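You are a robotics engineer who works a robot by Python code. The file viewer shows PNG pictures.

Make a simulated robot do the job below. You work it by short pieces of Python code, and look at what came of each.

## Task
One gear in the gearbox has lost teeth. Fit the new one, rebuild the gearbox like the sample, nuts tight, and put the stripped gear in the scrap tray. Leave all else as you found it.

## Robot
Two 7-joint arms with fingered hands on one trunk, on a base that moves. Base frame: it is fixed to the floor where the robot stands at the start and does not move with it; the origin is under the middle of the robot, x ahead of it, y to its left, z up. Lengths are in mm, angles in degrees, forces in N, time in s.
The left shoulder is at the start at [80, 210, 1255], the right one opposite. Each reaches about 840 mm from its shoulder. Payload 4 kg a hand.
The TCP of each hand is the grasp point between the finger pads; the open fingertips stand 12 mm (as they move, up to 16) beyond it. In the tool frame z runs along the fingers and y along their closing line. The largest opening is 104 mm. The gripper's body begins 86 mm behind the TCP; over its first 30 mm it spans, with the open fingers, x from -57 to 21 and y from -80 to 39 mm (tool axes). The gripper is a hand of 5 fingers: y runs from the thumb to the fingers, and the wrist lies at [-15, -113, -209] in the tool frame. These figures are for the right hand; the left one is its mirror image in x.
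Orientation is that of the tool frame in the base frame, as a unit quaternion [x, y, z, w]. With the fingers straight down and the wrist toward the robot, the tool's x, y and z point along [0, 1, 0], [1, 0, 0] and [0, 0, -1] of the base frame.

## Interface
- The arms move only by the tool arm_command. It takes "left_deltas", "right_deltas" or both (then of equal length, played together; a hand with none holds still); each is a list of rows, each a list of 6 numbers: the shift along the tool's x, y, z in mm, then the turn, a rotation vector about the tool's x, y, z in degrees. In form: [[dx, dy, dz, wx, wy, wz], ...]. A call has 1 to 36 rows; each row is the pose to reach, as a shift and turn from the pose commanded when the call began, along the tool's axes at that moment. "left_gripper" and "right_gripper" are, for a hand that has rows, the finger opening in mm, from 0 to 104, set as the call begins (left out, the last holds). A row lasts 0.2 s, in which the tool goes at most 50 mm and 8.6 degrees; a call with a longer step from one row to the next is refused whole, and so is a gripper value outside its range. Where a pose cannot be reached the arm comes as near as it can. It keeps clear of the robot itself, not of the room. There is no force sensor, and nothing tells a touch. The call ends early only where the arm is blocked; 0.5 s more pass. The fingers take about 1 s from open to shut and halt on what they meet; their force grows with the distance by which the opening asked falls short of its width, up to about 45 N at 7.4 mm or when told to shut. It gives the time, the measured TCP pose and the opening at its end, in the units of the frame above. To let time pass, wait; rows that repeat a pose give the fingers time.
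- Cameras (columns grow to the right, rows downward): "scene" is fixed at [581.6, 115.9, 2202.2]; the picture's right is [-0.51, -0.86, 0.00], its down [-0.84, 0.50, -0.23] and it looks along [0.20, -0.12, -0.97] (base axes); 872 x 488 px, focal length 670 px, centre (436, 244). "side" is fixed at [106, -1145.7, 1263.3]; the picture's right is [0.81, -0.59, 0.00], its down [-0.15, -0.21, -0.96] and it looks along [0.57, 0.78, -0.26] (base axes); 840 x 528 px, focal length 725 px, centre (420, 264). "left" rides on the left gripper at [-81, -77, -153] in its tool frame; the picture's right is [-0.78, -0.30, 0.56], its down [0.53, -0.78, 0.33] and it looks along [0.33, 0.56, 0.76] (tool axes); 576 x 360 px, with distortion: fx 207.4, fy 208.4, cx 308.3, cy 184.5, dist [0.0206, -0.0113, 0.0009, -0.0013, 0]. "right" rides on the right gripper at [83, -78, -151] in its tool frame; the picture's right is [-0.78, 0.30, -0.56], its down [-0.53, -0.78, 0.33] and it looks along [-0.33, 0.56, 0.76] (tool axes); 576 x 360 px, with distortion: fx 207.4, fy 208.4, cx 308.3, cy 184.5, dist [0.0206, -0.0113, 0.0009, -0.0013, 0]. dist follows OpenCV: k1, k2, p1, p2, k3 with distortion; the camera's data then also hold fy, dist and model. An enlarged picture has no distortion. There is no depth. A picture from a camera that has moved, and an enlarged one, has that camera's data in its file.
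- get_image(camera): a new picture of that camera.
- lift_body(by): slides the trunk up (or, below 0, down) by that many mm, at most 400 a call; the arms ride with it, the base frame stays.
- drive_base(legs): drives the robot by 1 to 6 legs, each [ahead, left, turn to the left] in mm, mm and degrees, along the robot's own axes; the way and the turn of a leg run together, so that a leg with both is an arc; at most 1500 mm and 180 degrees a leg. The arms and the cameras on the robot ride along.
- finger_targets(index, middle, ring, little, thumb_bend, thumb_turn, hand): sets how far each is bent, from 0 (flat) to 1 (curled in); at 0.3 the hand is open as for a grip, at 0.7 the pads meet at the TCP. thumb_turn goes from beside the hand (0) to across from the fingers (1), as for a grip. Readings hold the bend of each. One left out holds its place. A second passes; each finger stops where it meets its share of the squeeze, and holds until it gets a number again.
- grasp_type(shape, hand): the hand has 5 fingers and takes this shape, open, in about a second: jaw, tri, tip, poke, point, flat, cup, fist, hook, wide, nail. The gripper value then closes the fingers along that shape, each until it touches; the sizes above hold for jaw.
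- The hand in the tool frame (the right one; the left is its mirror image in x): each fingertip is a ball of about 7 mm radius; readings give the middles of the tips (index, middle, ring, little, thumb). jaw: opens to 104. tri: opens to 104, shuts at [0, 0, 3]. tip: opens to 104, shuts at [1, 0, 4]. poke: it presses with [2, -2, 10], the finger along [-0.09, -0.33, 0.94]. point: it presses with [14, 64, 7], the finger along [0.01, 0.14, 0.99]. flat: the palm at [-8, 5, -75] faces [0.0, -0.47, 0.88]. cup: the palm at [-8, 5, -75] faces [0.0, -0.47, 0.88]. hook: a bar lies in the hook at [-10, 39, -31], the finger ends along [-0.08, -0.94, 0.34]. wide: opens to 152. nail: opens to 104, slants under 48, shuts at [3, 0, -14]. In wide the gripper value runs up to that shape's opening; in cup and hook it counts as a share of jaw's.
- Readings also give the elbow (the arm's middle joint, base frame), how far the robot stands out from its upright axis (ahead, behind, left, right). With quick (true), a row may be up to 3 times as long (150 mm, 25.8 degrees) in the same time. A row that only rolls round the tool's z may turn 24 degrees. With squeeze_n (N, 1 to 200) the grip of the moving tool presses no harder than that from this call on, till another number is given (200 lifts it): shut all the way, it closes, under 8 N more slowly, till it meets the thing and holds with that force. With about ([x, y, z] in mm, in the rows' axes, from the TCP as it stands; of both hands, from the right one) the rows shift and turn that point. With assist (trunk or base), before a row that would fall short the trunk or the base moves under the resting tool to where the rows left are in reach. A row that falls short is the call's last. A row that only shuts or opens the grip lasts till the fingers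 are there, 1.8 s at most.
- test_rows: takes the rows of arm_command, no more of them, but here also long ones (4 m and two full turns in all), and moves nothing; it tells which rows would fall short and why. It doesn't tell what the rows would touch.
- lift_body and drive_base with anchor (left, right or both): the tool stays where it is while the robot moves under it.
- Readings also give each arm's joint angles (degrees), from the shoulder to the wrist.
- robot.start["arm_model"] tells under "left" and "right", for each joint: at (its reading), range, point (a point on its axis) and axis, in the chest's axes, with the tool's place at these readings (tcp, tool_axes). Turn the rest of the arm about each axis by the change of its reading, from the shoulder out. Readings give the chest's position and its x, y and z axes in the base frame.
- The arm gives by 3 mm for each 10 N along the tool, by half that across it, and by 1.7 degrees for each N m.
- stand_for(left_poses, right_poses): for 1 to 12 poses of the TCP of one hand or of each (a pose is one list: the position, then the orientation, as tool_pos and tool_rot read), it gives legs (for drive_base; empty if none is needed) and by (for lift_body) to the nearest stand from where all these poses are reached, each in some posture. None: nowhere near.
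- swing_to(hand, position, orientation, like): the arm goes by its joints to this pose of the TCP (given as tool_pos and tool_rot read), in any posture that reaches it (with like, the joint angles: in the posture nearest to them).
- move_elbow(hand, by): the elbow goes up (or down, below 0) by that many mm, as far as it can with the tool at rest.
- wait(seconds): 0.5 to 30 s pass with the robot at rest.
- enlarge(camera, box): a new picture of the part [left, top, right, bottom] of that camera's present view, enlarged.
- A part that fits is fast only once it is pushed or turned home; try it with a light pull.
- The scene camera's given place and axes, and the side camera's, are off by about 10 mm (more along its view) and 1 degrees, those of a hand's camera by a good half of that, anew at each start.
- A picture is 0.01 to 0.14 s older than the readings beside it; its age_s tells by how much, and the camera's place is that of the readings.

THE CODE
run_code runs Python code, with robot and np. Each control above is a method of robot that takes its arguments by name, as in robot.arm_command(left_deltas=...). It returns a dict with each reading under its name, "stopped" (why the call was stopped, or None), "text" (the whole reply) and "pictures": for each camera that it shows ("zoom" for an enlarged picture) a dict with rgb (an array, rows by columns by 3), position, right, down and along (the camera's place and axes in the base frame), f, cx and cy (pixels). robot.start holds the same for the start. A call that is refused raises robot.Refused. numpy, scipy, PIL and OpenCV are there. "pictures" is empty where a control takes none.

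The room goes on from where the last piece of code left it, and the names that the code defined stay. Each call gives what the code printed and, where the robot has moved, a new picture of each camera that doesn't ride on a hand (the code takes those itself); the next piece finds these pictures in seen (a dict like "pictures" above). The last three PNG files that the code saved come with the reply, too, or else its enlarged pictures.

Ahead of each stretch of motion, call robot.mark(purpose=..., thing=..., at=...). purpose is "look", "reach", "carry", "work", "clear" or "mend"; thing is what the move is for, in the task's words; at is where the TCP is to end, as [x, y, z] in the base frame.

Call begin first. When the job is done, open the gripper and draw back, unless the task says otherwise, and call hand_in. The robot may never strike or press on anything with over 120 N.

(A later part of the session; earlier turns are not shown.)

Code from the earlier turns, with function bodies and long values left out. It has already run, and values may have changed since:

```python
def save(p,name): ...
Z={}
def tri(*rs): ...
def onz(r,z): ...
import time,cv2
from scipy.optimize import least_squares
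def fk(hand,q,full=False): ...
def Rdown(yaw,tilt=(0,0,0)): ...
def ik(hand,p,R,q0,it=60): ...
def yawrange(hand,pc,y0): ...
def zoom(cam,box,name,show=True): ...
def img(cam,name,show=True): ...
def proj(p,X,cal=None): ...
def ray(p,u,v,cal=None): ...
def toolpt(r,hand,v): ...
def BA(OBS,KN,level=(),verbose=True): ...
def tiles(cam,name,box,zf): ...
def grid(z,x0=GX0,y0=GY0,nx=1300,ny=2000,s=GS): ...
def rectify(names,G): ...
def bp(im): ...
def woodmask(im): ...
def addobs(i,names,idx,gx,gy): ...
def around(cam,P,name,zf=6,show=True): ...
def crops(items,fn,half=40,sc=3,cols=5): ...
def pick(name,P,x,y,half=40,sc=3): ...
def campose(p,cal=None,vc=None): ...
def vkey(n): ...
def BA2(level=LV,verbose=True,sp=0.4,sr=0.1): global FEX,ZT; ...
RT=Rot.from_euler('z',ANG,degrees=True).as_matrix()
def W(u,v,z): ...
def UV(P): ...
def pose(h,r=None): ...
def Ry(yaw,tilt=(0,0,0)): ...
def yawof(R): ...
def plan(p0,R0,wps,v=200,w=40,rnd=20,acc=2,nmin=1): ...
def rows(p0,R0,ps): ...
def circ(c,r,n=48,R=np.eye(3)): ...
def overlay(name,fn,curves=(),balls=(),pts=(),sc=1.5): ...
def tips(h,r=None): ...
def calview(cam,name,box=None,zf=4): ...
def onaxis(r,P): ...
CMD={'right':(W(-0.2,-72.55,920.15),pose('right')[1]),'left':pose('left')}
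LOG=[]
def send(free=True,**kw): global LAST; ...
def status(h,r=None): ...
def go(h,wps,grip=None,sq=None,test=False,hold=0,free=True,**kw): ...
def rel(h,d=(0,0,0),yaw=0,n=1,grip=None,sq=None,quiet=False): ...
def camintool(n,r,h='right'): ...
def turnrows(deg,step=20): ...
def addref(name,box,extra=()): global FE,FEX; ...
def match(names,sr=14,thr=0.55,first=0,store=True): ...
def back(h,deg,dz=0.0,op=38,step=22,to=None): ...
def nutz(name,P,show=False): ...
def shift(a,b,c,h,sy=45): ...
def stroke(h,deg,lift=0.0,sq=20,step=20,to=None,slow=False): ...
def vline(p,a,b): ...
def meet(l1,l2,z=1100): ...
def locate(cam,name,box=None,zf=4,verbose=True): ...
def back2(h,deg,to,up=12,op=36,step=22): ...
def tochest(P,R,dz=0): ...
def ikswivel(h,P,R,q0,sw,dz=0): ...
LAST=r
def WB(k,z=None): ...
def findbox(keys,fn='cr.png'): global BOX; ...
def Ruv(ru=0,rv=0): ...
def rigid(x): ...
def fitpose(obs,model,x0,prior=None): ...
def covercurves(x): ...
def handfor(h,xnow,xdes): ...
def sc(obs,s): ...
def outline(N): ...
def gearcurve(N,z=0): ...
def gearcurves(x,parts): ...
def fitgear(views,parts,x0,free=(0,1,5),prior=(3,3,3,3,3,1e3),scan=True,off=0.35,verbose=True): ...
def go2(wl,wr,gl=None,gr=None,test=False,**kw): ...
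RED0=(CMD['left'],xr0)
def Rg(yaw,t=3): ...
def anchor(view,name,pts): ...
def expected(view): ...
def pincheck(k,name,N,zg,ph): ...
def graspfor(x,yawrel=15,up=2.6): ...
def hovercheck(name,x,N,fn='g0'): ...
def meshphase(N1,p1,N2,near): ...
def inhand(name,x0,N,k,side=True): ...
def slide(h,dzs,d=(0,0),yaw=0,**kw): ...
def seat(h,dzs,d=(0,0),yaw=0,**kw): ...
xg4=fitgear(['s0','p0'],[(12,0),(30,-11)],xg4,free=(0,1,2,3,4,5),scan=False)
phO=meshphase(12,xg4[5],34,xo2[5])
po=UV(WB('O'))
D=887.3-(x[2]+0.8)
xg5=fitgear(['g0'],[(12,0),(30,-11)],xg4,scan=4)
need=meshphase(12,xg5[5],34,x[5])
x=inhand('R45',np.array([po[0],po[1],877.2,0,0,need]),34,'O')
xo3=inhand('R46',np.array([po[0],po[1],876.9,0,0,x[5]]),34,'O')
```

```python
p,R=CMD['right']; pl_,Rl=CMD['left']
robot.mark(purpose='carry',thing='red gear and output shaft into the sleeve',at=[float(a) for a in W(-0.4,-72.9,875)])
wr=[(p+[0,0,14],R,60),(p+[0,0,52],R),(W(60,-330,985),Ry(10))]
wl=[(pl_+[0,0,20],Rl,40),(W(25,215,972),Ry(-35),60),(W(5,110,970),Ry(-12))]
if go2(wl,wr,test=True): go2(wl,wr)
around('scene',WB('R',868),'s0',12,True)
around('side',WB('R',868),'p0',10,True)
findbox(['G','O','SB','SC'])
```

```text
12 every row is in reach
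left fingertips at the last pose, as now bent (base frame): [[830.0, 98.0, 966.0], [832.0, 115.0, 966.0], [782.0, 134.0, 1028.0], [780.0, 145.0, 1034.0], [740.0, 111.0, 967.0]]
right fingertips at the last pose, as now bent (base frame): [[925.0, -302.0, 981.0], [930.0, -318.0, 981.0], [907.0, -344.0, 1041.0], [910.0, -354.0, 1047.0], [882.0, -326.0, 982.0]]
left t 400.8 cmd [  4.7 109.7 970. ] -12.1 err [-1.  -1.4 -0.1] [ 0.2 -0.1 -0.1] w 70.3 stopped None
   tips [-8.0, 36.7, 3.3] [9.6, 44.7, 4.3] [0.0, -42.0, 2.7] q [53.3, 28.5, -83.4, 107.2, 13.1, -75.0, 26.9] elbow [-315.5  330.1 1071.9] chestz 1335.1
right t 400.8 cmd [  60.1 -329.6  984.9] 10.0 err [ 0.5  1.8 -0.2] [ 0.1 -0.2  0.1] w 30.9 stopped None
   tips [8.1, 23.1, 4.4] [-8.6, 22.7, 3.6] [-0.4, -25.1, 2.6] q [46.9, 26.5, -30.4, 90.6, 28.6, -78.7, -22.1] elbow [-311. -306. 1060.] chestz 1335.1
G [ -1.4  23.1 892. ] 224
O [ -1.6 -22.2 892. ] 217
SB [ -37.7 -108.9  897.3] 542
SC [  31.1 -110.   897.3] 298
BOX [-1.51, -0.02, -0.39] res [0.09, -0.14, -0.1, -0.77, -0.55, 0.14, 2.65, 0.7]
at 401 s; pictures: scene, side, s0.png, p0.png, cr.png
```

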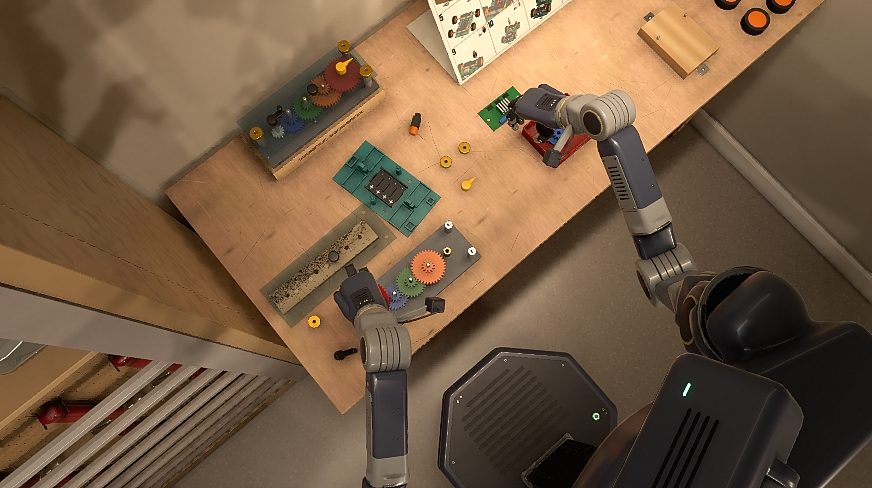

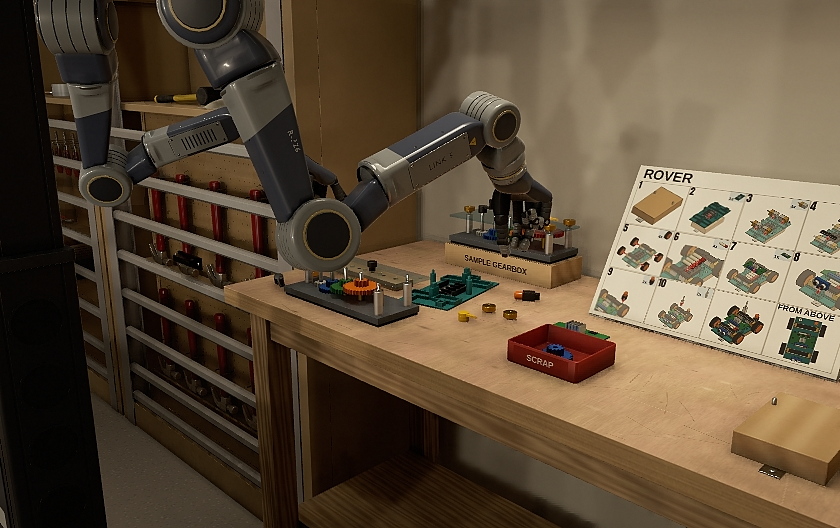

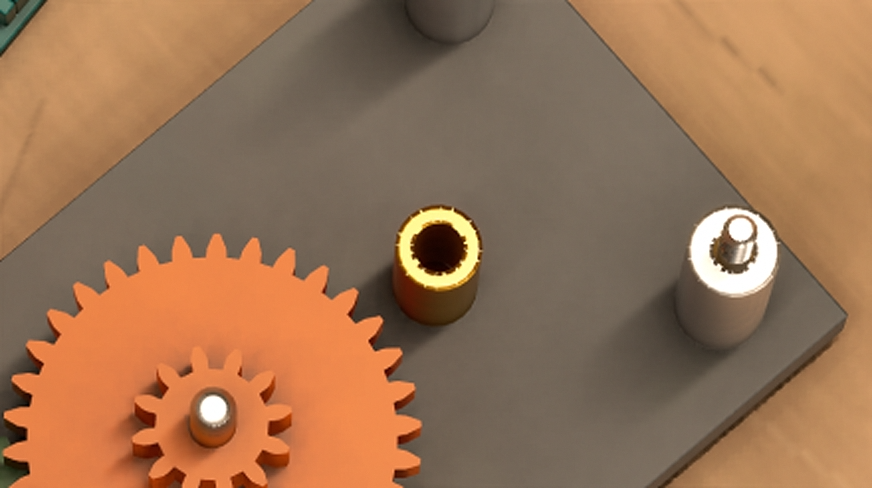

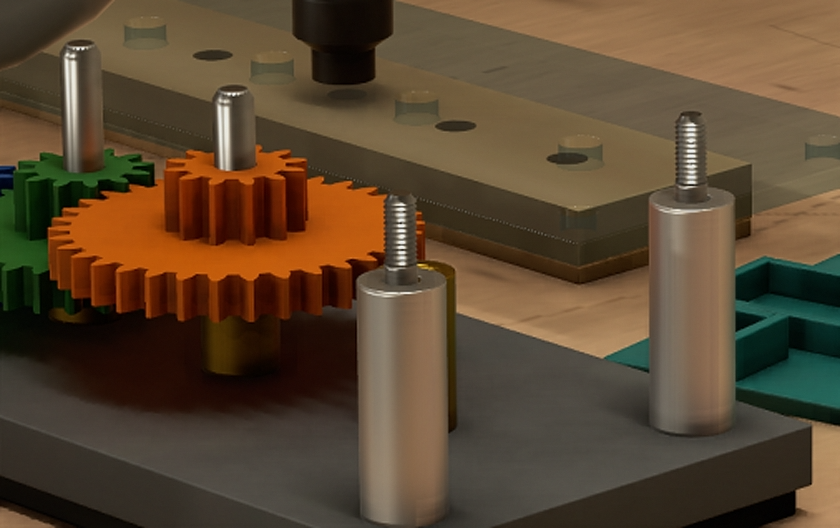

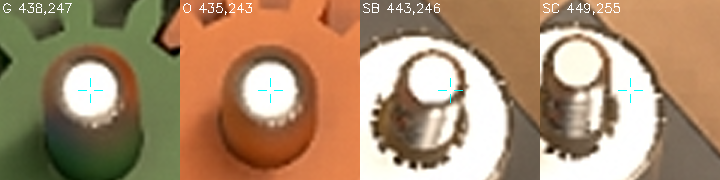

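```python
BOX=np.array([-0.94,0.45,0.14])
print('sleeve',UV(onz(ray(Z['s0'],439,247),867.9)),'SB',UV(onz(ray(Z['s0'],741,229),897.3)),UV(WB('SB')))
Z['l_old']=Z['l0']
around('left',CMD['left'][0],'l0',2.2,True)
around('scene',CMD['left'][0],'s1',8,True)
```

```text
sleeve [ -1.2 -72.8 867.9] SB [ -36.  -108.4  897.3] [ -36.7 -108.6  897.3]
at 401 s; pictures: l0.png, s1.png
```

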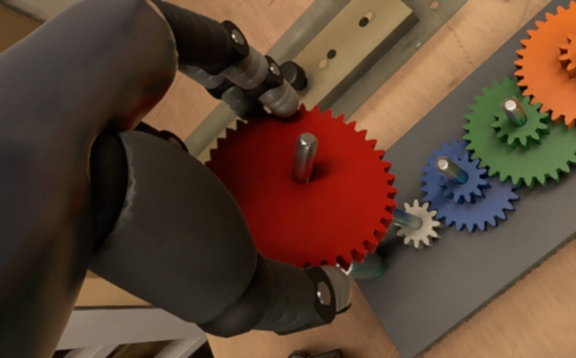

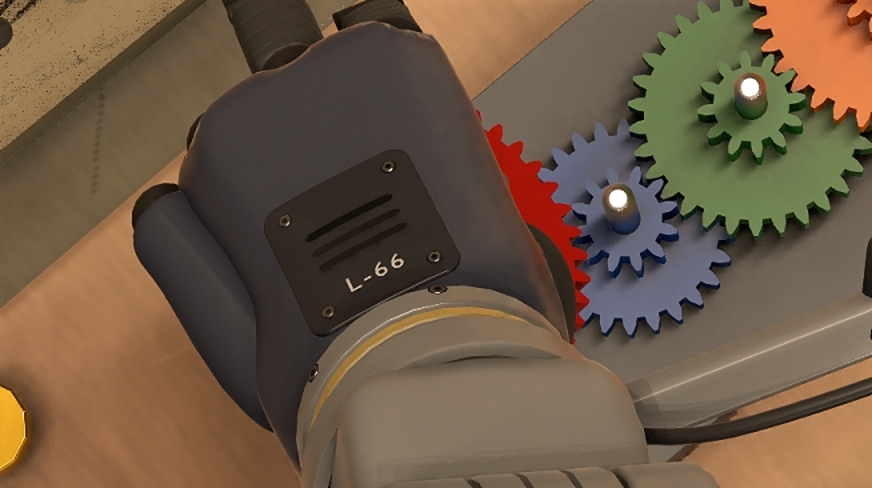

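```python
locate('left','L50')
around('left',CMD['left'][0],'l0',2.6,True); Z['l0']['view']='L50'
around('side',CMD['left'][0]-[0,0,25],'p0',8,True)
for k in ['left_fingertips','left_finger_bends','left_bends']:
    print(k,LAST.get(k))
print([k for k in LAST.keys()])
```

```text
L50_0 87 [-1.5  0.7] [1.  0.7]
L50 n 87 corr [-0.33, -0.8, 0.74, -0.09, -0.02, -0.06] med 0.072
left_fingertips [[-8.0, 36.7, 3.3], [9.6, 44.7, 4.3], [25.2, -4.5, -63.6], [36.8, -6.8, -68.9], [0.0, -42.0, 2.7]]
left_finger_bends None
left_bends None
['stopped', 'text', 'time_s', 'left_tool_pos', 'left_tool_rot', 'left_gripper_width', 'left_shape', 'left_bend', 'left_fingertips', 'left_joint angles', 'left_elbow', 'right_tool_pos', 'right_tool_rot', 'right_gripper_width', 'right_shape', 'right_bend', 'right_fingertips', 'right_joint angles', 'right_elbow', "left joints allow a turn about the tool's z of", "right joints allow a turn about the tool's z of", 'trunk travel left (down, up)', 'robot x, y, heading', 'stands out', 'chest position', 'chest axes', 'pictures', 'left_err', 'right_err']
at 401 s; pictures: l0.png, p0.png
```

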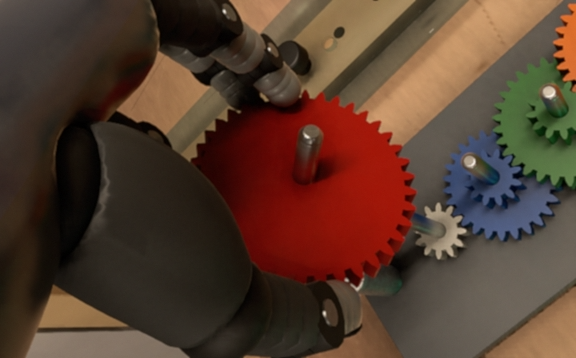

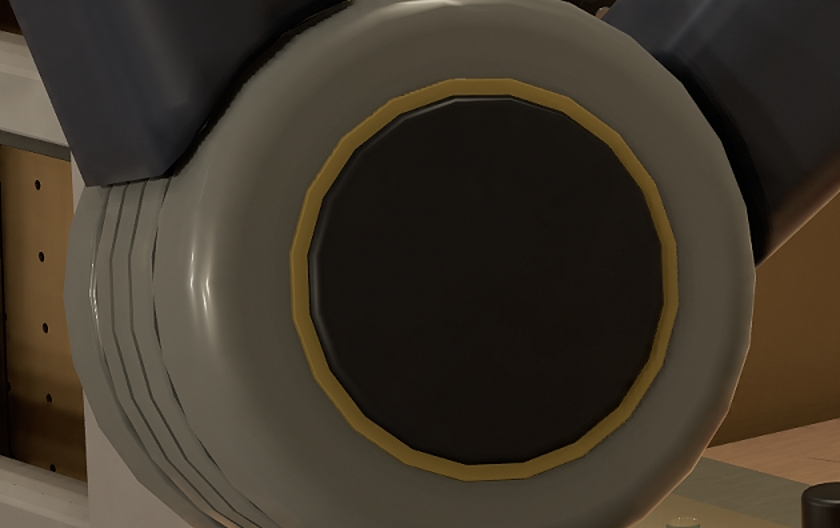

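```python
p=Z['l0']
im=p['rgb'].astype(float); m=((im[...,0]>70)&(im[...,1]<0.3*im[...,0])&(im[...,2]<0.3*im[...,0])).astype(np.uint8)
# tooth tips picked on the convex hull of the red area
n,lab,stt,cen=cv2.connectedComponentsWithStats(m); j=1+np.argmax(stt[1:,4]); pts=np.argwhere(lab==j)[:,::-1]
hull=cv2.convexHull(pts.astype(np.int32))[:,0,:]+0.5; print(hull.tolist())
def fr(x):
    o,R=rigid(np.r_[x,0]); out=[]
    out+=list(proj(p,o)-(304,179)); out+=list(proj(p,o+25*R[:,2])-(311,131))
    C=proj(p,circ(o,40,n=720,R=R))
    for h in hull:
        if h[1]<240 and not(240<h[0]<300): out.append(np.min(np.linalg.norm(C-h,axis=1)))
    return np.array(out)
for t in ((0,0),(15,15),(0,25)):
    s=least_squares(fr,np.r_[4,109,965,t],loss='soft_l1'); print(s.x,s.cost)
xr=np.r_[s.x,0]
xr=fitgear(['l0'],[(38,0)],xr,scan=True); xr=fitgear(['l0'],[(38,0)],xr,free=(0,1,2,3,4,5),scan=False)
o,R=rigid(xr); ph,Rh=CMD['left']
print('centre in tool',Rh.T@(o-ph),'axis in tool',Rh.T@R[:,2],'shaft bottom',UV(o-49*R[:,2]))
for i in (0,1,4): print('tip in gear frame',R.T@(toolpt(LAST,'left',LAST['left_fingertips'][i])-o))
overlay('l0','l0.png',gearcurves(xr,[(38,0)])+[np.array([o-49*R[:,2],o+25*R[:,2]])],tips('left'),sc=1.8)
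overlay('s1','s1.png',gearcurves(xr,[(38,0)])+[np.array([o-49*R[:,2],o+25*R[:,2]])],sc=1)
```

```text
[[415.5, 193.5], [414.5, 209.5], [410.5, 225.5], [403.5, 240.5], [398.5, 249.5], [387.5, 264.5], [372.5, 276.5], [360.5, 278.5], [342.5, 280.5], [304.5, 282.5], [301.5, 282.5], [265.5, 271.5], [262.5, 270.5], [260.5, 269.5], [251.5, 260.5], [250.5, 258.5], [234.5, 216.5], [237.5, 139.5], [243.5, 131.5], [257.5, 117.5], [305.5, 91.5], [322.5, 93.5], [337.5, 97.5], [352.5, 104.5], [366.5, 112.5], [379.5, 122.5], [390.5, 133.5], [400.5, 146.5], [408.5, 160.5], [413.5, 176.5], [415.5, 191.5]]
[ 19.4 109.2 936.2  45.8  -5.9] 61.96225128085144
[ 14.  109.1 947.9  40.9  -1.9] 62.07784759651947
[ 11.3 108.4 953.   41.5  -2.6] 61.664402884075194
gear [(38, 0)] [10.71, 107.87, 952.97, 41.48, -2.62, 0.4] score 0.378
gear [(38, 0)] [7.03, 106.19, 958.74, 45.28, -5.2, 0.27] score 0.51
centre in tool [-2.9  2.9 11.2] axis in tool [-0.7  0.1 -0.7] shaft bottom [ 11.  141.  924.4]
tip in gear frame [32.1 -4.8 12.3]
tip in gear frame [43.   5.  -0.3]
tip in gear frame [-43.5  15.6   1.5]
at 401 s; pictures: l0.png, s1.png
```

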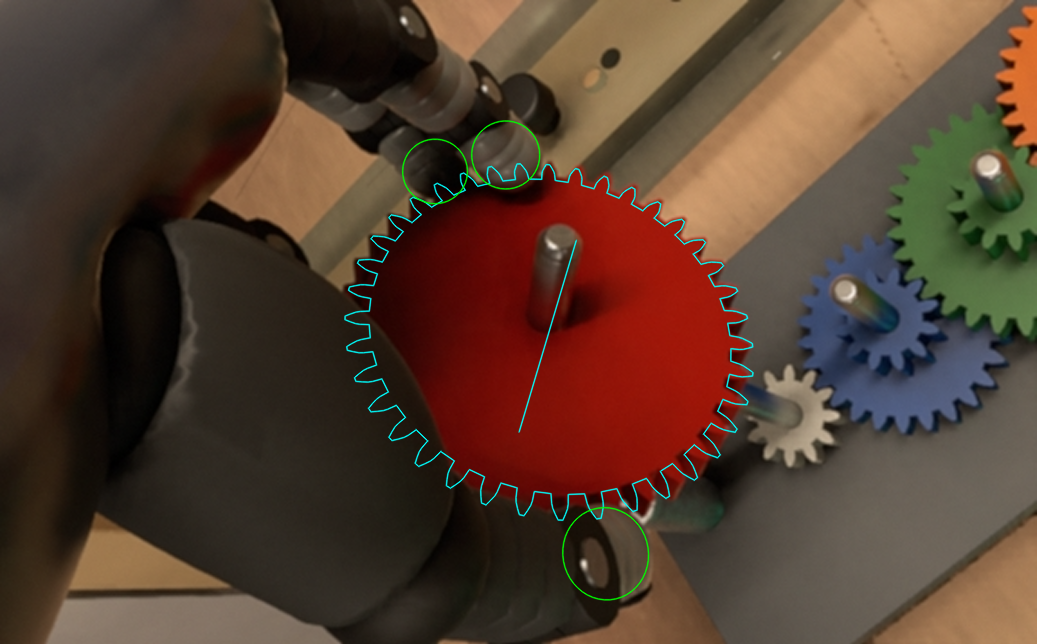

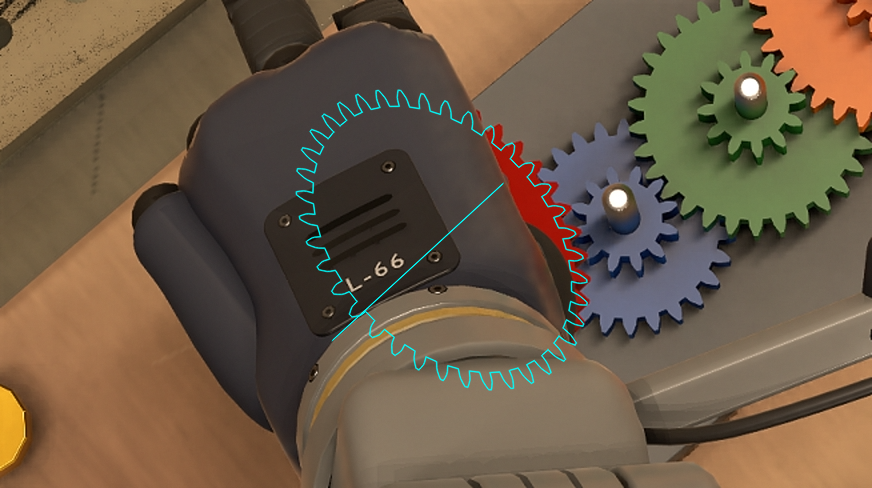

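```python
o,R=rigid(xr)
around('left',o,'l1',4,True); Z['l1']['view']='L50'
around('scene',o,'s1',12,True)
img('right','r0',True)
```

```text
at 401 s; pictures: l1.png, s1.png, r0.png
```

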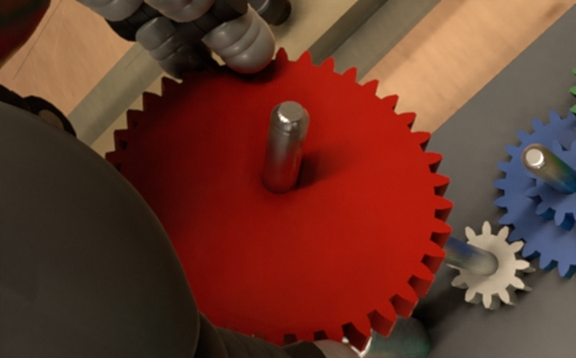

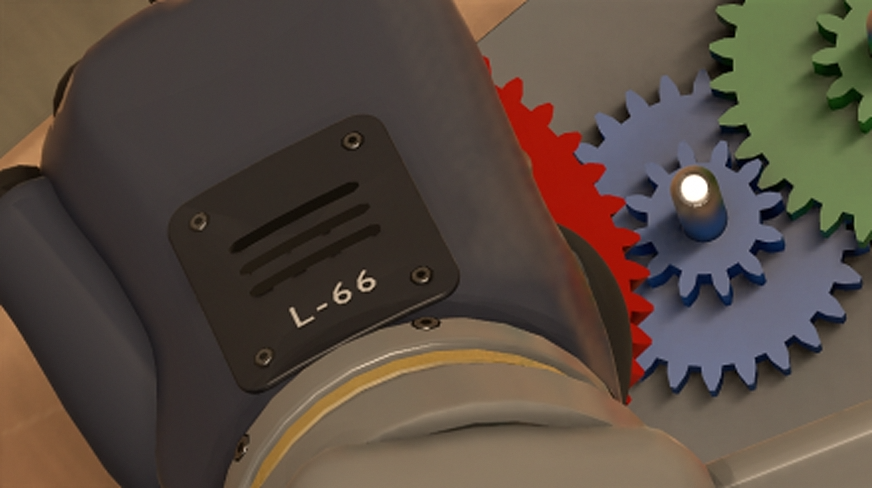

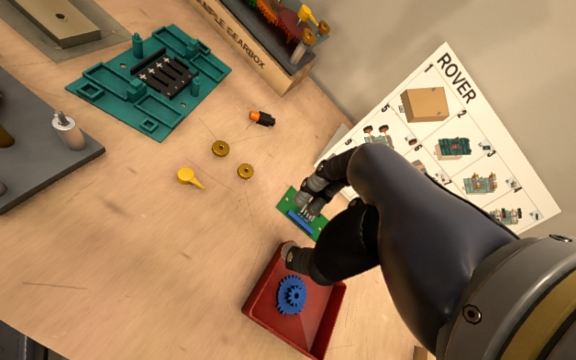

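```python
T1=[(281,48),(306,53),(331,59),(355,69),(377,81),(397,96),(415,113),(430,133),(441,156),(450,179),(452,205),(449,230),(444,255),(433,278),(416,300),(394,320)]
T1b=[(166,78),(145,94),(127,111),(115,131),(106,155)]
T2=[(486,57),(519,78),(551,104),(580,133),(604,165),(624,200),(639,236),(648,272),(650,310)]
def tipsP(x):
    o,R=rigid(x); a=np.arange(38)*2*np.pi/38; return o+(40*np.c_[np.cos(a),np.sin(a),0*a])@R.T
best=[]
for kb in (4,5,6):
  for k2 in range(0,9):
    def f(x):
        o,R=rigid(x); P=tipsP(x); out=[]
        s1=np.linalg.norm(o-Z['l1']['position'])/Z['l1']['f']; s2=np.linalg.norm(o-Z['s1']['position'])/Z['s1']['f']
        for i,t in enumerate(T1): out+=list((proj(Z['l1'],P[-i%38])-t)*s1)
        for i,t in enumerate(T1b): out+=list((proj(Z['l1'],P[(kb+i)%38])-t)*s1)
        for i,t in enumerate(T2): out+=list((proj(Z['s1'],P[-(k2+i)%38])-t)*s2)
        out+=list((proj(Z['l1'],o)-(282,180))*s1)+list(2*(proj(Z['l1'],o+25*R[:,2])-(291,110))*s1)
        return np.array(out)
    s=least_squares(f,[5,108,962,35,-5,-20],loss='soft_l1',f_scale=0.4); best.append((s.cost,kb,k2,s.x))
best.sort(key=lambda a:a[0]); print(best[:3])
xr=best[0][3]; o,R=rigid(xr); ph,Rh=pose('left',LAST)
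print('centre in tool',Rh.T@(o-ph),'axis in tool',np.round(Rh.T@R[:,2],3).tolist(),'shaft bottom',UV(o-49*R[:,2]))
for i in (0,1,4): q=R.T@(toolpt(LAST,'left',LAST['left_fingertips'][i])-o); print('tip in gear frame',q,np.hypot(*q[:2]))
overlay('l1','l1.png',gearcurves(xr,[(38,0)])+[np.array([o-49*R[:,2],o+25*R[:,2]])],tips('left'),sc=1.8)
overlay('s1','s1.png',gearcurves(xr,[(38,0)])+[np.array([o-49*R[:,2],o+25*R[:,2]])],sc=1)
print(LAST['left_bend'])
```

```text
[(np.float64(2.8263732799376937), 5, 3, array([  7.7, 106.8, 960.1,  41.7,  -3.4, -30.4])), (np.float64(13.977106625707885), 6, 3, array([  8.3, 105.8, 960.2,  43.5,  -4.7, -31.6])), (np.float64(14.988706546391894), 4, 3, array([  7. , 107.3, 960.9,  40.4,  -2.4, -29.6]))]
centre in tool [-1.1  4.   9.8] axis in tool [-0.659, 0.088, -0.747] shaft bottom [ 10.3 139.4 923.6]
tip in gear frame [30.1 10.1 12.3] 31.748819801726217
tip in gear frame [34.3 25.   0.7] 42.42711683770198
tip in gear frame [-45.3 -10.8   0.6] 46.561358699873686
[0.46, 0.41, 1.0, 1.0, 0.43, 0.99]
at 401 s; pictures: l1.png, s1.png
```

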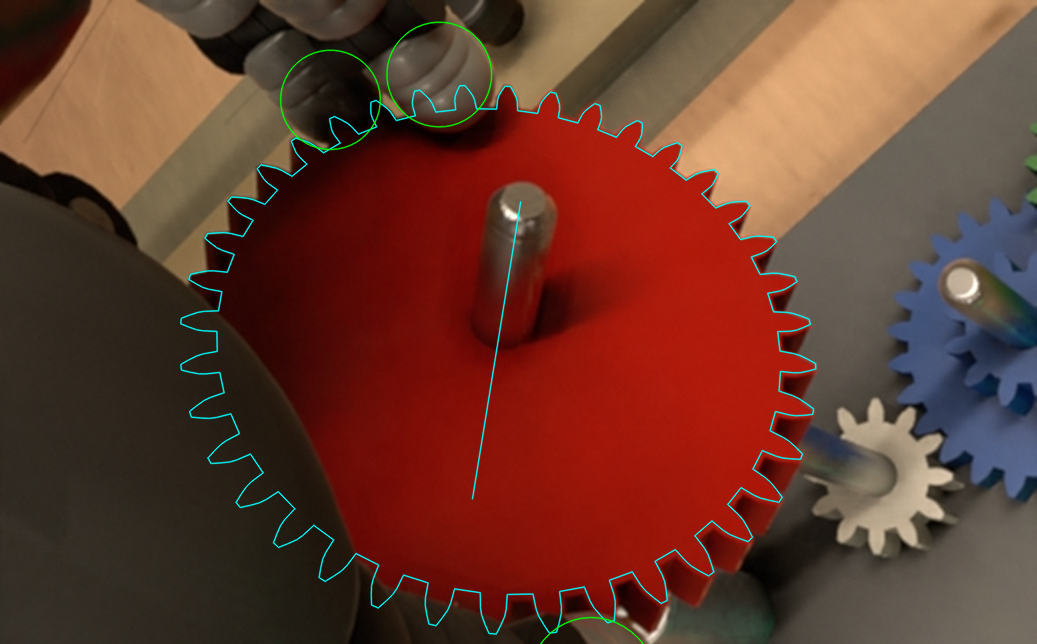

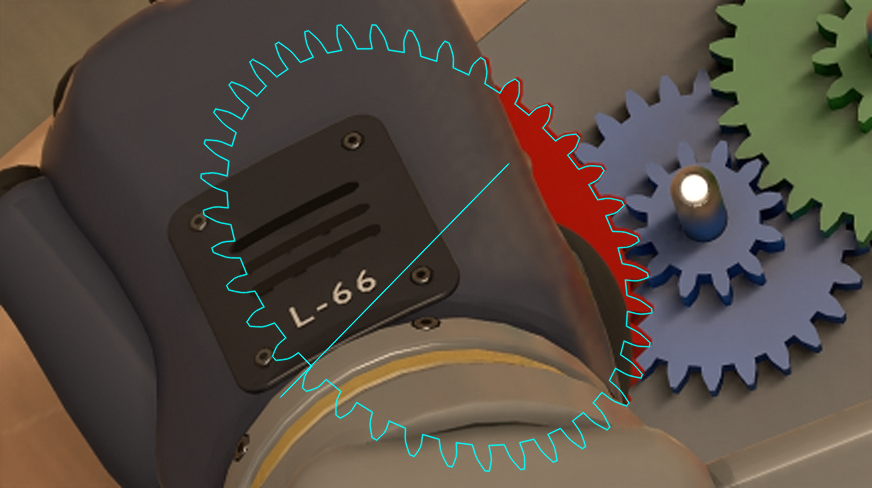

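```python
po_=Z['l_old']; 
Rh0=Ry(-44.9); ph0=W(34.9,255.1,934.6)
best=[]
for z in (928,931,934,937):
    c=UV(onz(ray(po_,299,181),z))
    x=fitgear(['l_old'],[(38,0)],np.r_[c,0,0,0],scan=True,verbose=False); x=fitgear(['l_old'],[(38,0)],x,free=(0,1,2,3,4,5),scan=False,prior=(5,5,5,8,8,100)); best.append(x)
x=best[1]; o,R=rigid(x)
print(Rh0.T@(o-ph0),Rh0.T@R[:,2])
overlay('l_old','l0.png',gearcurves(x,[(38,0)])+[np.array([o-49*R[:,2],o+25*R[:,2]])],sc=1.8)
print([ (l[1],np.round(UV(l[3]),1).tolist()) for l in LOG if l[0]=='left'][-8:])
```

```text
gear [(38, 0)] [33.3, 254.41, 930.66, 0.55, -0.22, -3.25] score 0.591
gear [(38, 0)] [33.29, 254.41, 930.68, 0.55, -0.22, -3.26] score 0.591
gear [(38, 0)] [32.75, 254.49, 931.53, 0.98, -0.04, -3.13] score 0.593
gear [(38, 0)] [32.58, 254.53, 931.75, 1.06, 0.03, -3.07] score 0.593
[-1.6 -0.7  3.9] [-0.  0. -1.]
[(275.6, [142.9, 118.1, 854.1]), (277.1, [143.0, 116.8, 857.1]), (280.9, [-1.7, -70.9, 935.7]), (282.9, [-1.0, -72.8, 874.9]), (284.4, [-0.7, -72.6, 875.0]), (286.7, [0.4, -73.2, 926.1]), (290.4, [34.5, 255.4, 933.3]), (400.8, [4.0, 108.6, 969.9])]
at 401 s; pictures: l0.png
```

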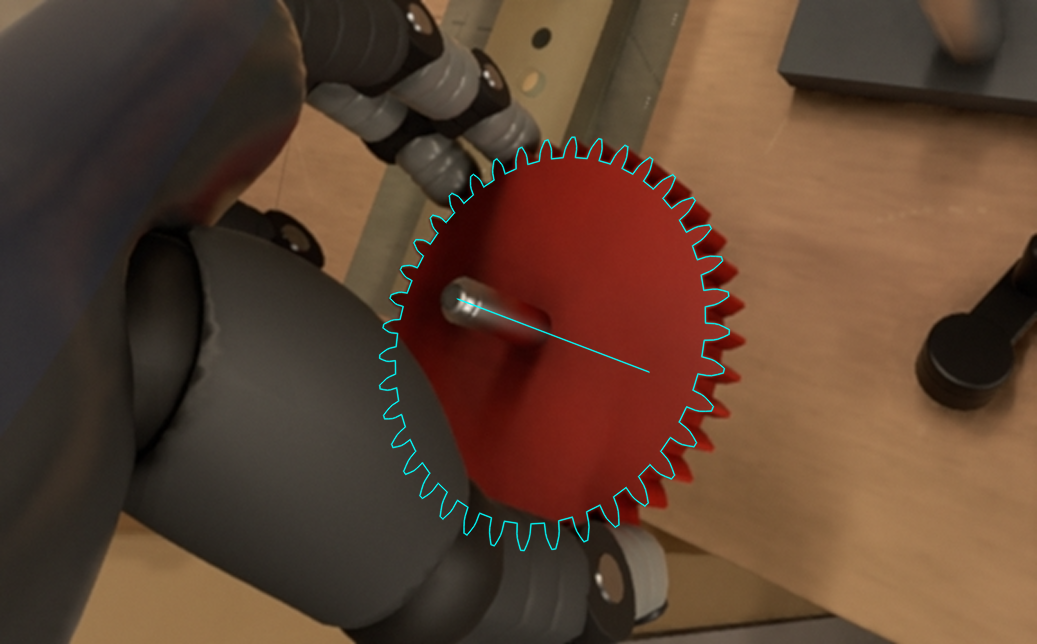

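```python
xo4=fitgear(['s0'],[(12,0),(34,-11)],xo3,scan=4)
phR=meshphase(12,(xo4[5]+xo3[5])/2,38,xr[5]-16); print('phR',phR)
SL=np.array([-1.0,-72.7])
P1,R1=handfor('left',xr,[15,-10,963,4,0,phR+2]); P2,R2=handfor('left',xr,[SL[0],SL[1],960,0,0,phR]); P3,R3=handfor('left',xr,[SL[0],SL[1],922,0,0,phR])
wl=[(P1,R1),(P2,R2),(P3,R3,90)]
go('left',wl,test=True,v=150,w=34)
P4,R4=handfor('left',xr,[SL[0],SL[1],876,0,0,phR]); go('left',wl+[(P4,R4,90)],test=True,v=150,w=34)
print(UV(P4), (R4.T@RT).round(2))
for nm,q in dict(ringPIP=(27,5,-40),littlePIP=(43,2,-48),thumb=(0,-42,2.7),mid=(9.6,44.7,4.3),idx=(-8,36.7,3.3),body=(58,0,-86),wrist=(15,-113,-209),cam=(-81,-77,-153)).items(): print(nm,UV(P4+R4@np.array(q)))
```

```text
gear [(12, 0), (34, -11)] [-1.19, -22.42, 876.69, 1.22, 0.03, 0.93] score 0.634
phR -47.507462831941325
12 every row is in reach
left fingertips at the last pose, as now bent (base frame): [[838.0, -84.0, 933.0], [851.0, -74.0, 923.0], [819.0, -3.0, 958.0], [822.0, 9.0, 954.0], [766.0, -52.0, 922.0]]
14 every row is in reach
left fingertips at the last pose, as now bent (base frame): [[838.0, -84.0, 887.0], [851.0, -74.0, 877.0], [819.0, -3.0, 912.0], [822.0, 9.0, 908.0], [766.0, -52.0, 876.0]]
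[ -0.8 -63.6 881.6] [[ 0.4  0.6 -0.7]
 [ 0.9 -0.5  0.1]
 [-0.2 -0.6 -0.8]]
ringPIP [ 24.1 -23.8 894. ]
littlePIP [ 29.8  -7.3 889.2]
thumb [-38.6 -46.1 875.9]
mid [ 41.5 -80.5 875.9]
idx [ 27.8 -87.5 887.6]
body [ 43.3  26.7 907.5]
wrist [ -43.5  127.  1017.8]
cam [ -63.2   14.5 1042.5]
at 401 s; pictures: scene, side
```

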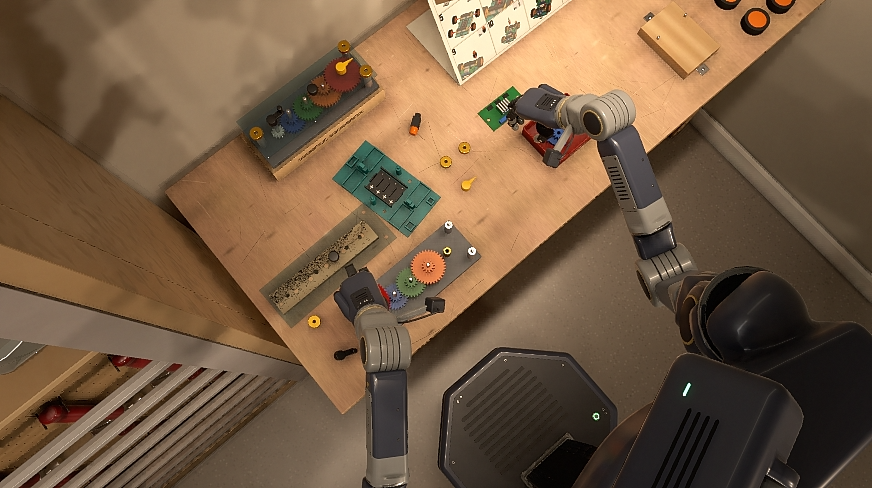

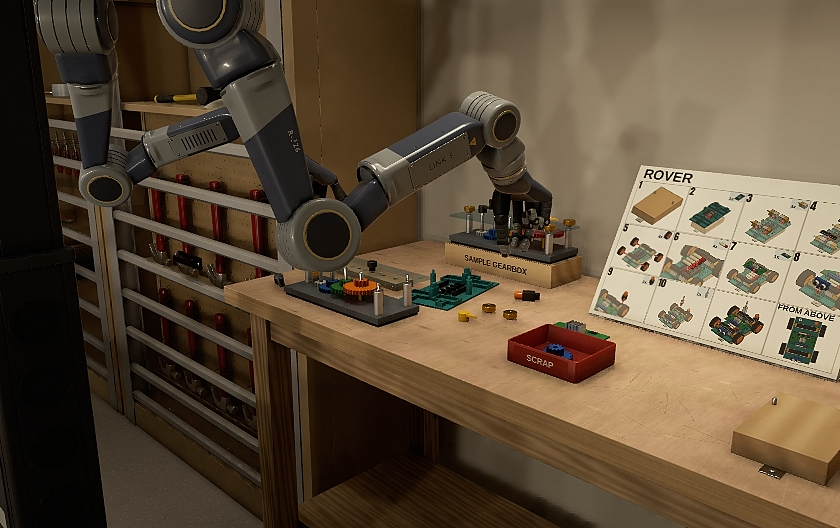

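```python
robot.mark(purpose='mend',thing='red gear, tipped in the fingers, upright into the sleeve',at=[float(a) for a in P4])
go('left',wl,sq=10,v=150,w=34)
def redviews(name,c):
    try: locate('left',name)
    except Exception as e: print('locate failed',e)
    around('left',W(*c),'l1',3.4,True); Z['l1']['view']=name
    around('scene',W(*c),'s1',10,True); around('side',W(c[0],c[1],c[2]-22),'p1',7,True)
redviews('L51',[SL[0],SL[1],922])
```

```text
left t 404.2 cmd [ -0.4 -63.5 927.9] -27.3 err [1.7 0.1 1. ] [ 0.   0.3 -0.1] w 72.3 stopped None
   tips [-8.0, 41.9, 3.8] [9.6, 43.9, 3.2] [-0.3, -45.5, 3.0] q [36.0, 26.3, -71.9, 78.1, 67.5, -43.6, -1.5] elbow [-291.7  299.2 1062.9] chestz 1335.0
L51_0 154 [ 1.  -0.7] [0.2 0.5]
L51 n 154 corr [-0.04, 0.55, -0.27, 0.01, 0.04, -0.01] med 0.071
at 404 s; pictures: scene, side, l1.png, s1.png, p1.png
```

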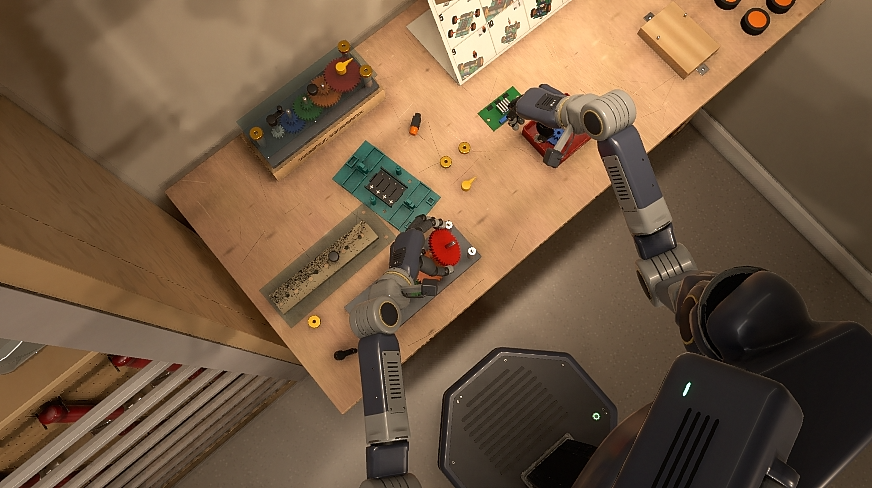

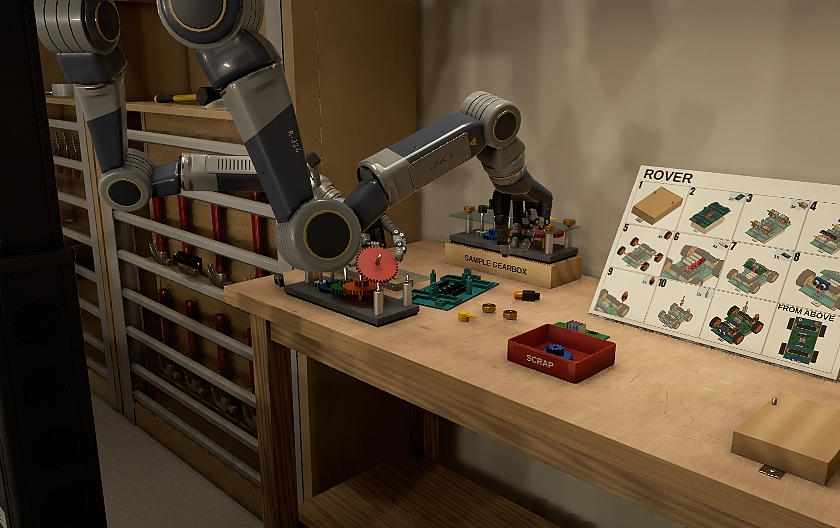

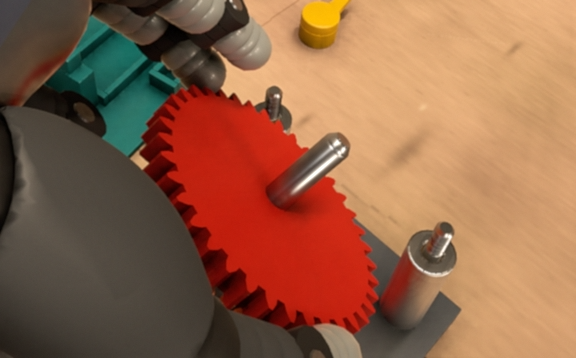

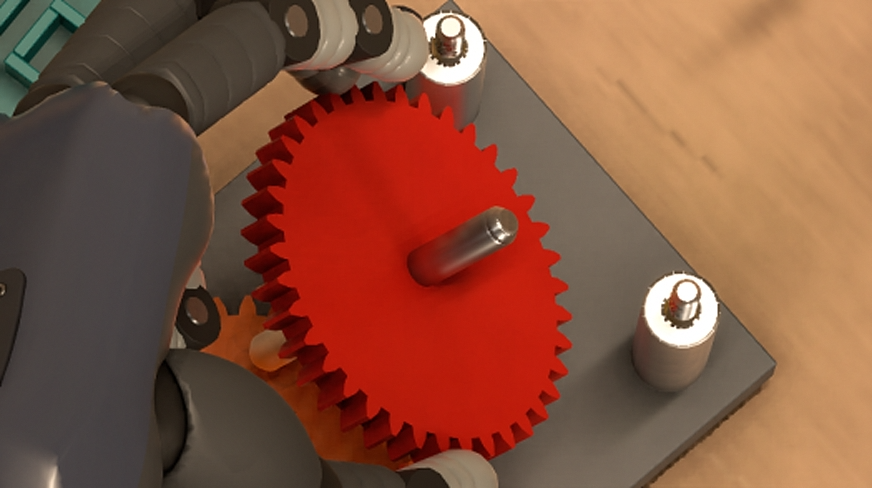

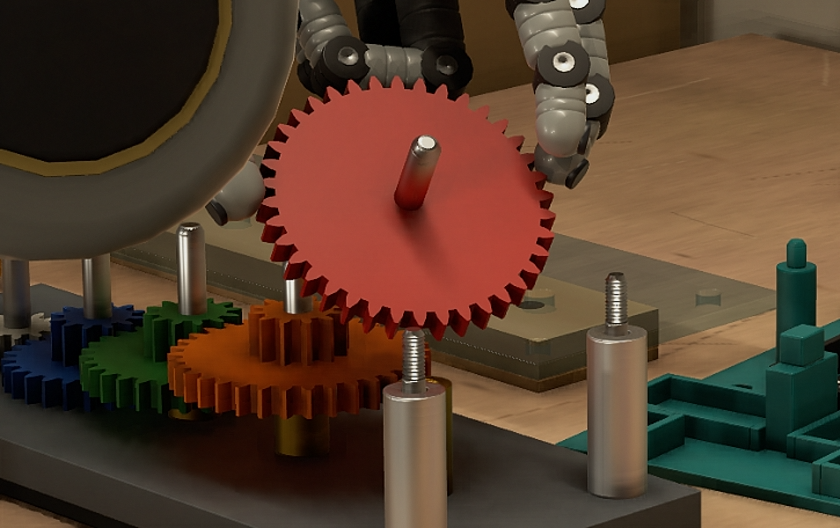

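```python
rb=tri(ray(Z['l1'],281,194),ray(Z['s1'],427,268),ray(Z['p1'],409,198)); rt=tri(ray(Z['l1'],340,143),ray(Z['s1'],505,225),ray(Z['p1'],426,143))
print(UV(rb[0]),rb[1],UV(rt[0]),rt[1],np.linalg.norm(rt[0]-rb[0]))
n=(rt[0]-rb[0])@RT; n/=np.linalg.norm(n); ax=np.cross([0,0,1],n); ang=np.degrees(np.arcsin(np.linalg.norm(ax))); ax=ax/np.linalg.norm(ax)*ang
x0=np.r_[UV(rb[0]),ax[:2],-47]
xr=fitgear(['l1','s1','p1'],[(38,0)],x0,scan=True); xr=fitgear(['l1','s1','p1'],[(38,0)],xr,free=(0,1,2,3,4,5),scan=False)
o,R=rigid(xr); print('axis',R[:,2]@RT,'shaft bottom',UV(o-49*R[:,2]),'top',UV(o+25*R[:,2]))
for i in (0,1,4): P=toolpt(LAST,'left',LAST['left_fingertips'][i]); q=R.T@(P-o); print('tip',UV(P),'in gear frame',q,np.hypot(*q[:2]))
cv=gearcurves(xr,[(38,0)])+[np.array([o-49*R[:,2],o+25*R[:,2]])]
overlay('p1','p1.png',cv,tips('left'),sc=1.3); overlay('s1','s1.png',cv,tips('left'),sc=1.2)
```

```text
[ -1.9 -69.1 917.7] [0.6, 0.5, 0.2] [ -8.1 -82.7 936. ] [0.3, 0.3, 0.1] 23.54742600057856
gear [(38, 0)] [-0.93, -67.02, 917.74, 35.85, -16.14, -48.43] score 0.54
gear [(38, 0)] [-1.31, -68.08, 917.08, 38.28, -16.64, -47.35] score 0.853
axis [-0.3 -0.6  0.7] shaft bottom [ 11.7 -38.2 880.5] top [ -7.9 -83.3 935.7]
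tip [ 33.9 -90.1 934.5] in gear frame [34.7 23.  17.1] 41.64456281716426
tip [ 42.7 -79.4 923.5] in gear frame [37.1 27.  -0. ] 45.89179305715786
tip [-40.3 -44.7 922.8] in gear frame [-44.6 -10.7   0.3] 45.81730521940744
at 404 s; pictures: p1.png, s1.png
```

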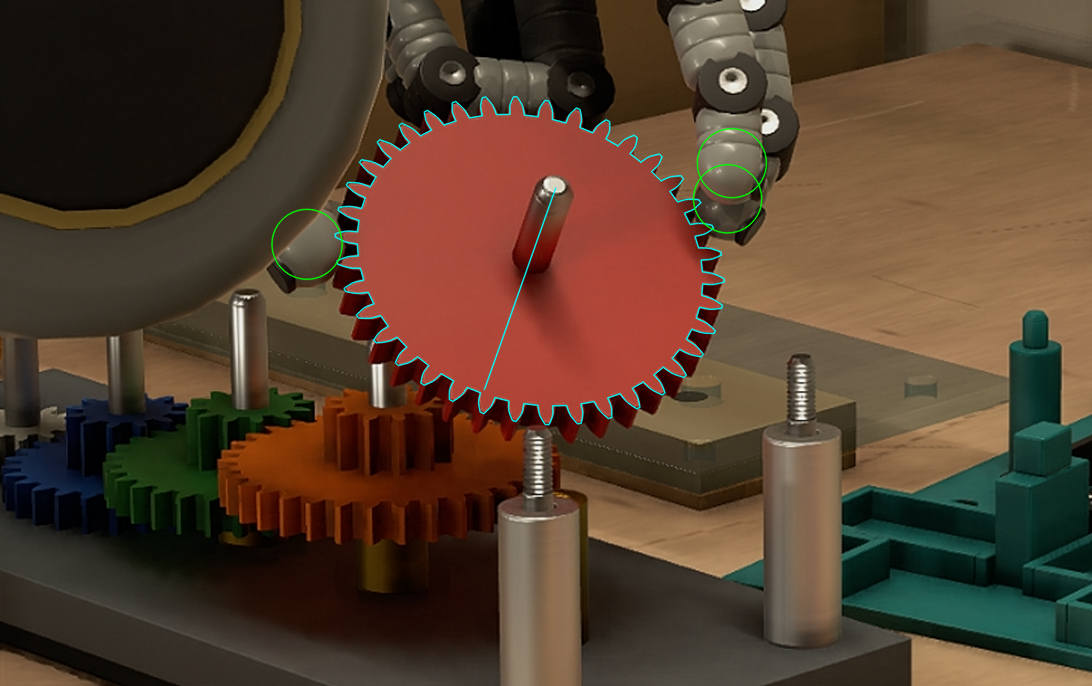

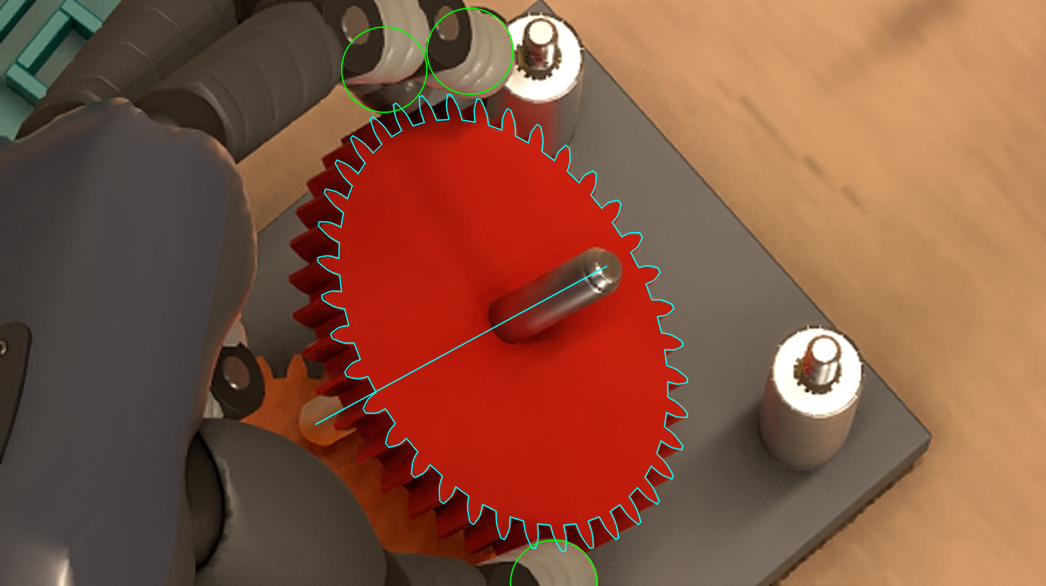

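```python
o,R=rigid(xr); n=R[:,2]; hh=np.cross(n,[0,0,1.]); hh/=np.linalg.norm(hh); hh*=np.sign(hh@RT[:,0]); ss=np.cross(n,hh)
print(n@RT,hh@RT,ss@RT)
def shaftgrasp(roll,back=0):
    y=np.cos(np.radians(roll))*hh+np.sin(np.radians(roll))*ss; z=-n; Rh=np.c_[np.cross(y,z),y,z]
    return o+(15.5+back)*n-2*y,Rh
def handballs(h,P,Rh,op):
    s=1 if h=='right' else -1; a=op/2+7; B=[]
    ch=[[(8.5,a,4,7.5),(8.5,a+10,-13,9),(8.5,a*0.7+21,-38,10),(8.5,30,-78,12)],[(-8.5,a,4,7.5),(-8.5,a+10,-13,9),(-8.5,a*0.7+21,-38,10),(-8.5,30,-78,12)],
        [(0,-a,3,8),(0,-a-6,-16,10),(0,-a*0.5-27,-50,13),(0,-35,-90,24)],[(-27,5,-40,10),(-27,28,-80,12)],[(-43,2,-48,9),(-46,26,-85,12)],[(-15,-10,-105,38),(-15,-113,-209,45)],[(83,-78,-151,24),(20,-70,-160,14)]]
    for c in ch:
        c=np.array(c,float)
        for i in range(len(c)-1):
            for t in np.linspace(0,1,5): q=c[i]*(1-t)+c[i+1]*t; B.append(np.r_[P+Rh@(q[:3]*[s,1,1]),q[3]])
    return np.array(B)
BL=handballs('left',*pose('left',LAST),74)
for roll in (0,30,45,60,75,90):
    P,Rh=shaftgrasp(roll); BR=handballs('right',P,Rh,24)
    d=np.linalg.norm(BL[:,None,:3]-BR[None,:,:3],axis=2)-BL[:,None,3]-BR[None,:,3]
    print('roll',roll,'gap',round(d.min(),1),'lowest',round((BR[:,2]-BR[:,3]).min(),1))
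    Pp,_=shaftgrasp(roll,40); go('right',[(Pp+[0,0,10]+20*n,Rh),(Pp,Rh),(P,Rh)],test=True)
```

```text
[-0.3 -0.6  0.7] [ 0.9 -0.4  0. ] [0.3 0.7 0.7]
roll 0 gap 2.9 lowest 912.5
10 every row is in reach
right fingertips at the last pose, as now bent (base frame): [[825.0, -76.0, 931.0], [822.0, -87.0, 920.0], [780.0, -130.0, 954.0], [776.0, -142.0, 951.0], [777.0, -70.0, 926.0]]
roll 30 gap 2.3 lowest 911.4
9 every row is in reach
right fingertips at the last pose, as now bent (base frame): [[821.0, -67.0, 937.0], [826.0, -79.0, 928.0], [793.0, -135.0, 953.0], [794.0, -147.0, 951.0], [778.0, -81.0, 917.0]]
roll 45 gap 5.1 lowest 908.5
9 every row is in reach
right fingertips at the last pose, as now bent (base frame): [[816.0, -64.0, 939.0], [825.0, -75.0, 932.0], [800.0, -135.0, 954.0], [804.0, -147.0, 953.0], [781.0, -86.0, 913.0]]
roll 60 gap 10.3 lowest 906.3
9 every row is in reach
right fingertips at the last pose, as now bent (base frame): [[811.0, -61.0, 940.0], [823.0, -70.0, 935.0], [806.0, -134.0, 957.0], [813.0, -144.0, 957.0], [786.0, -90.0, 911.0]]
roll 75 gap 16.0 lowest 904.9
10 every row is in reach
right fingertips at the last pose, as now bent (base frame): [[806.0, -59.0, 940.0], [820.0, -66.0, 938.0], [812.0, -131.0, 960.0], [820.0, -140.0, 962.0], [792.0, -94.0, 909.0]]
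roll 90 gap 21.5 lowest 904.4
12 every row is in reach
right fingertips at the last pose, as now bent (base frame): [[800.0, -59.0, 939.0], [815.0, -63.0, 939.0], [816.0, -128.0, 964.0], [825.0, -135.0, 968.0], [798.0, -96.0, 908.0]]
at 404 s; pictures: scene, side
```

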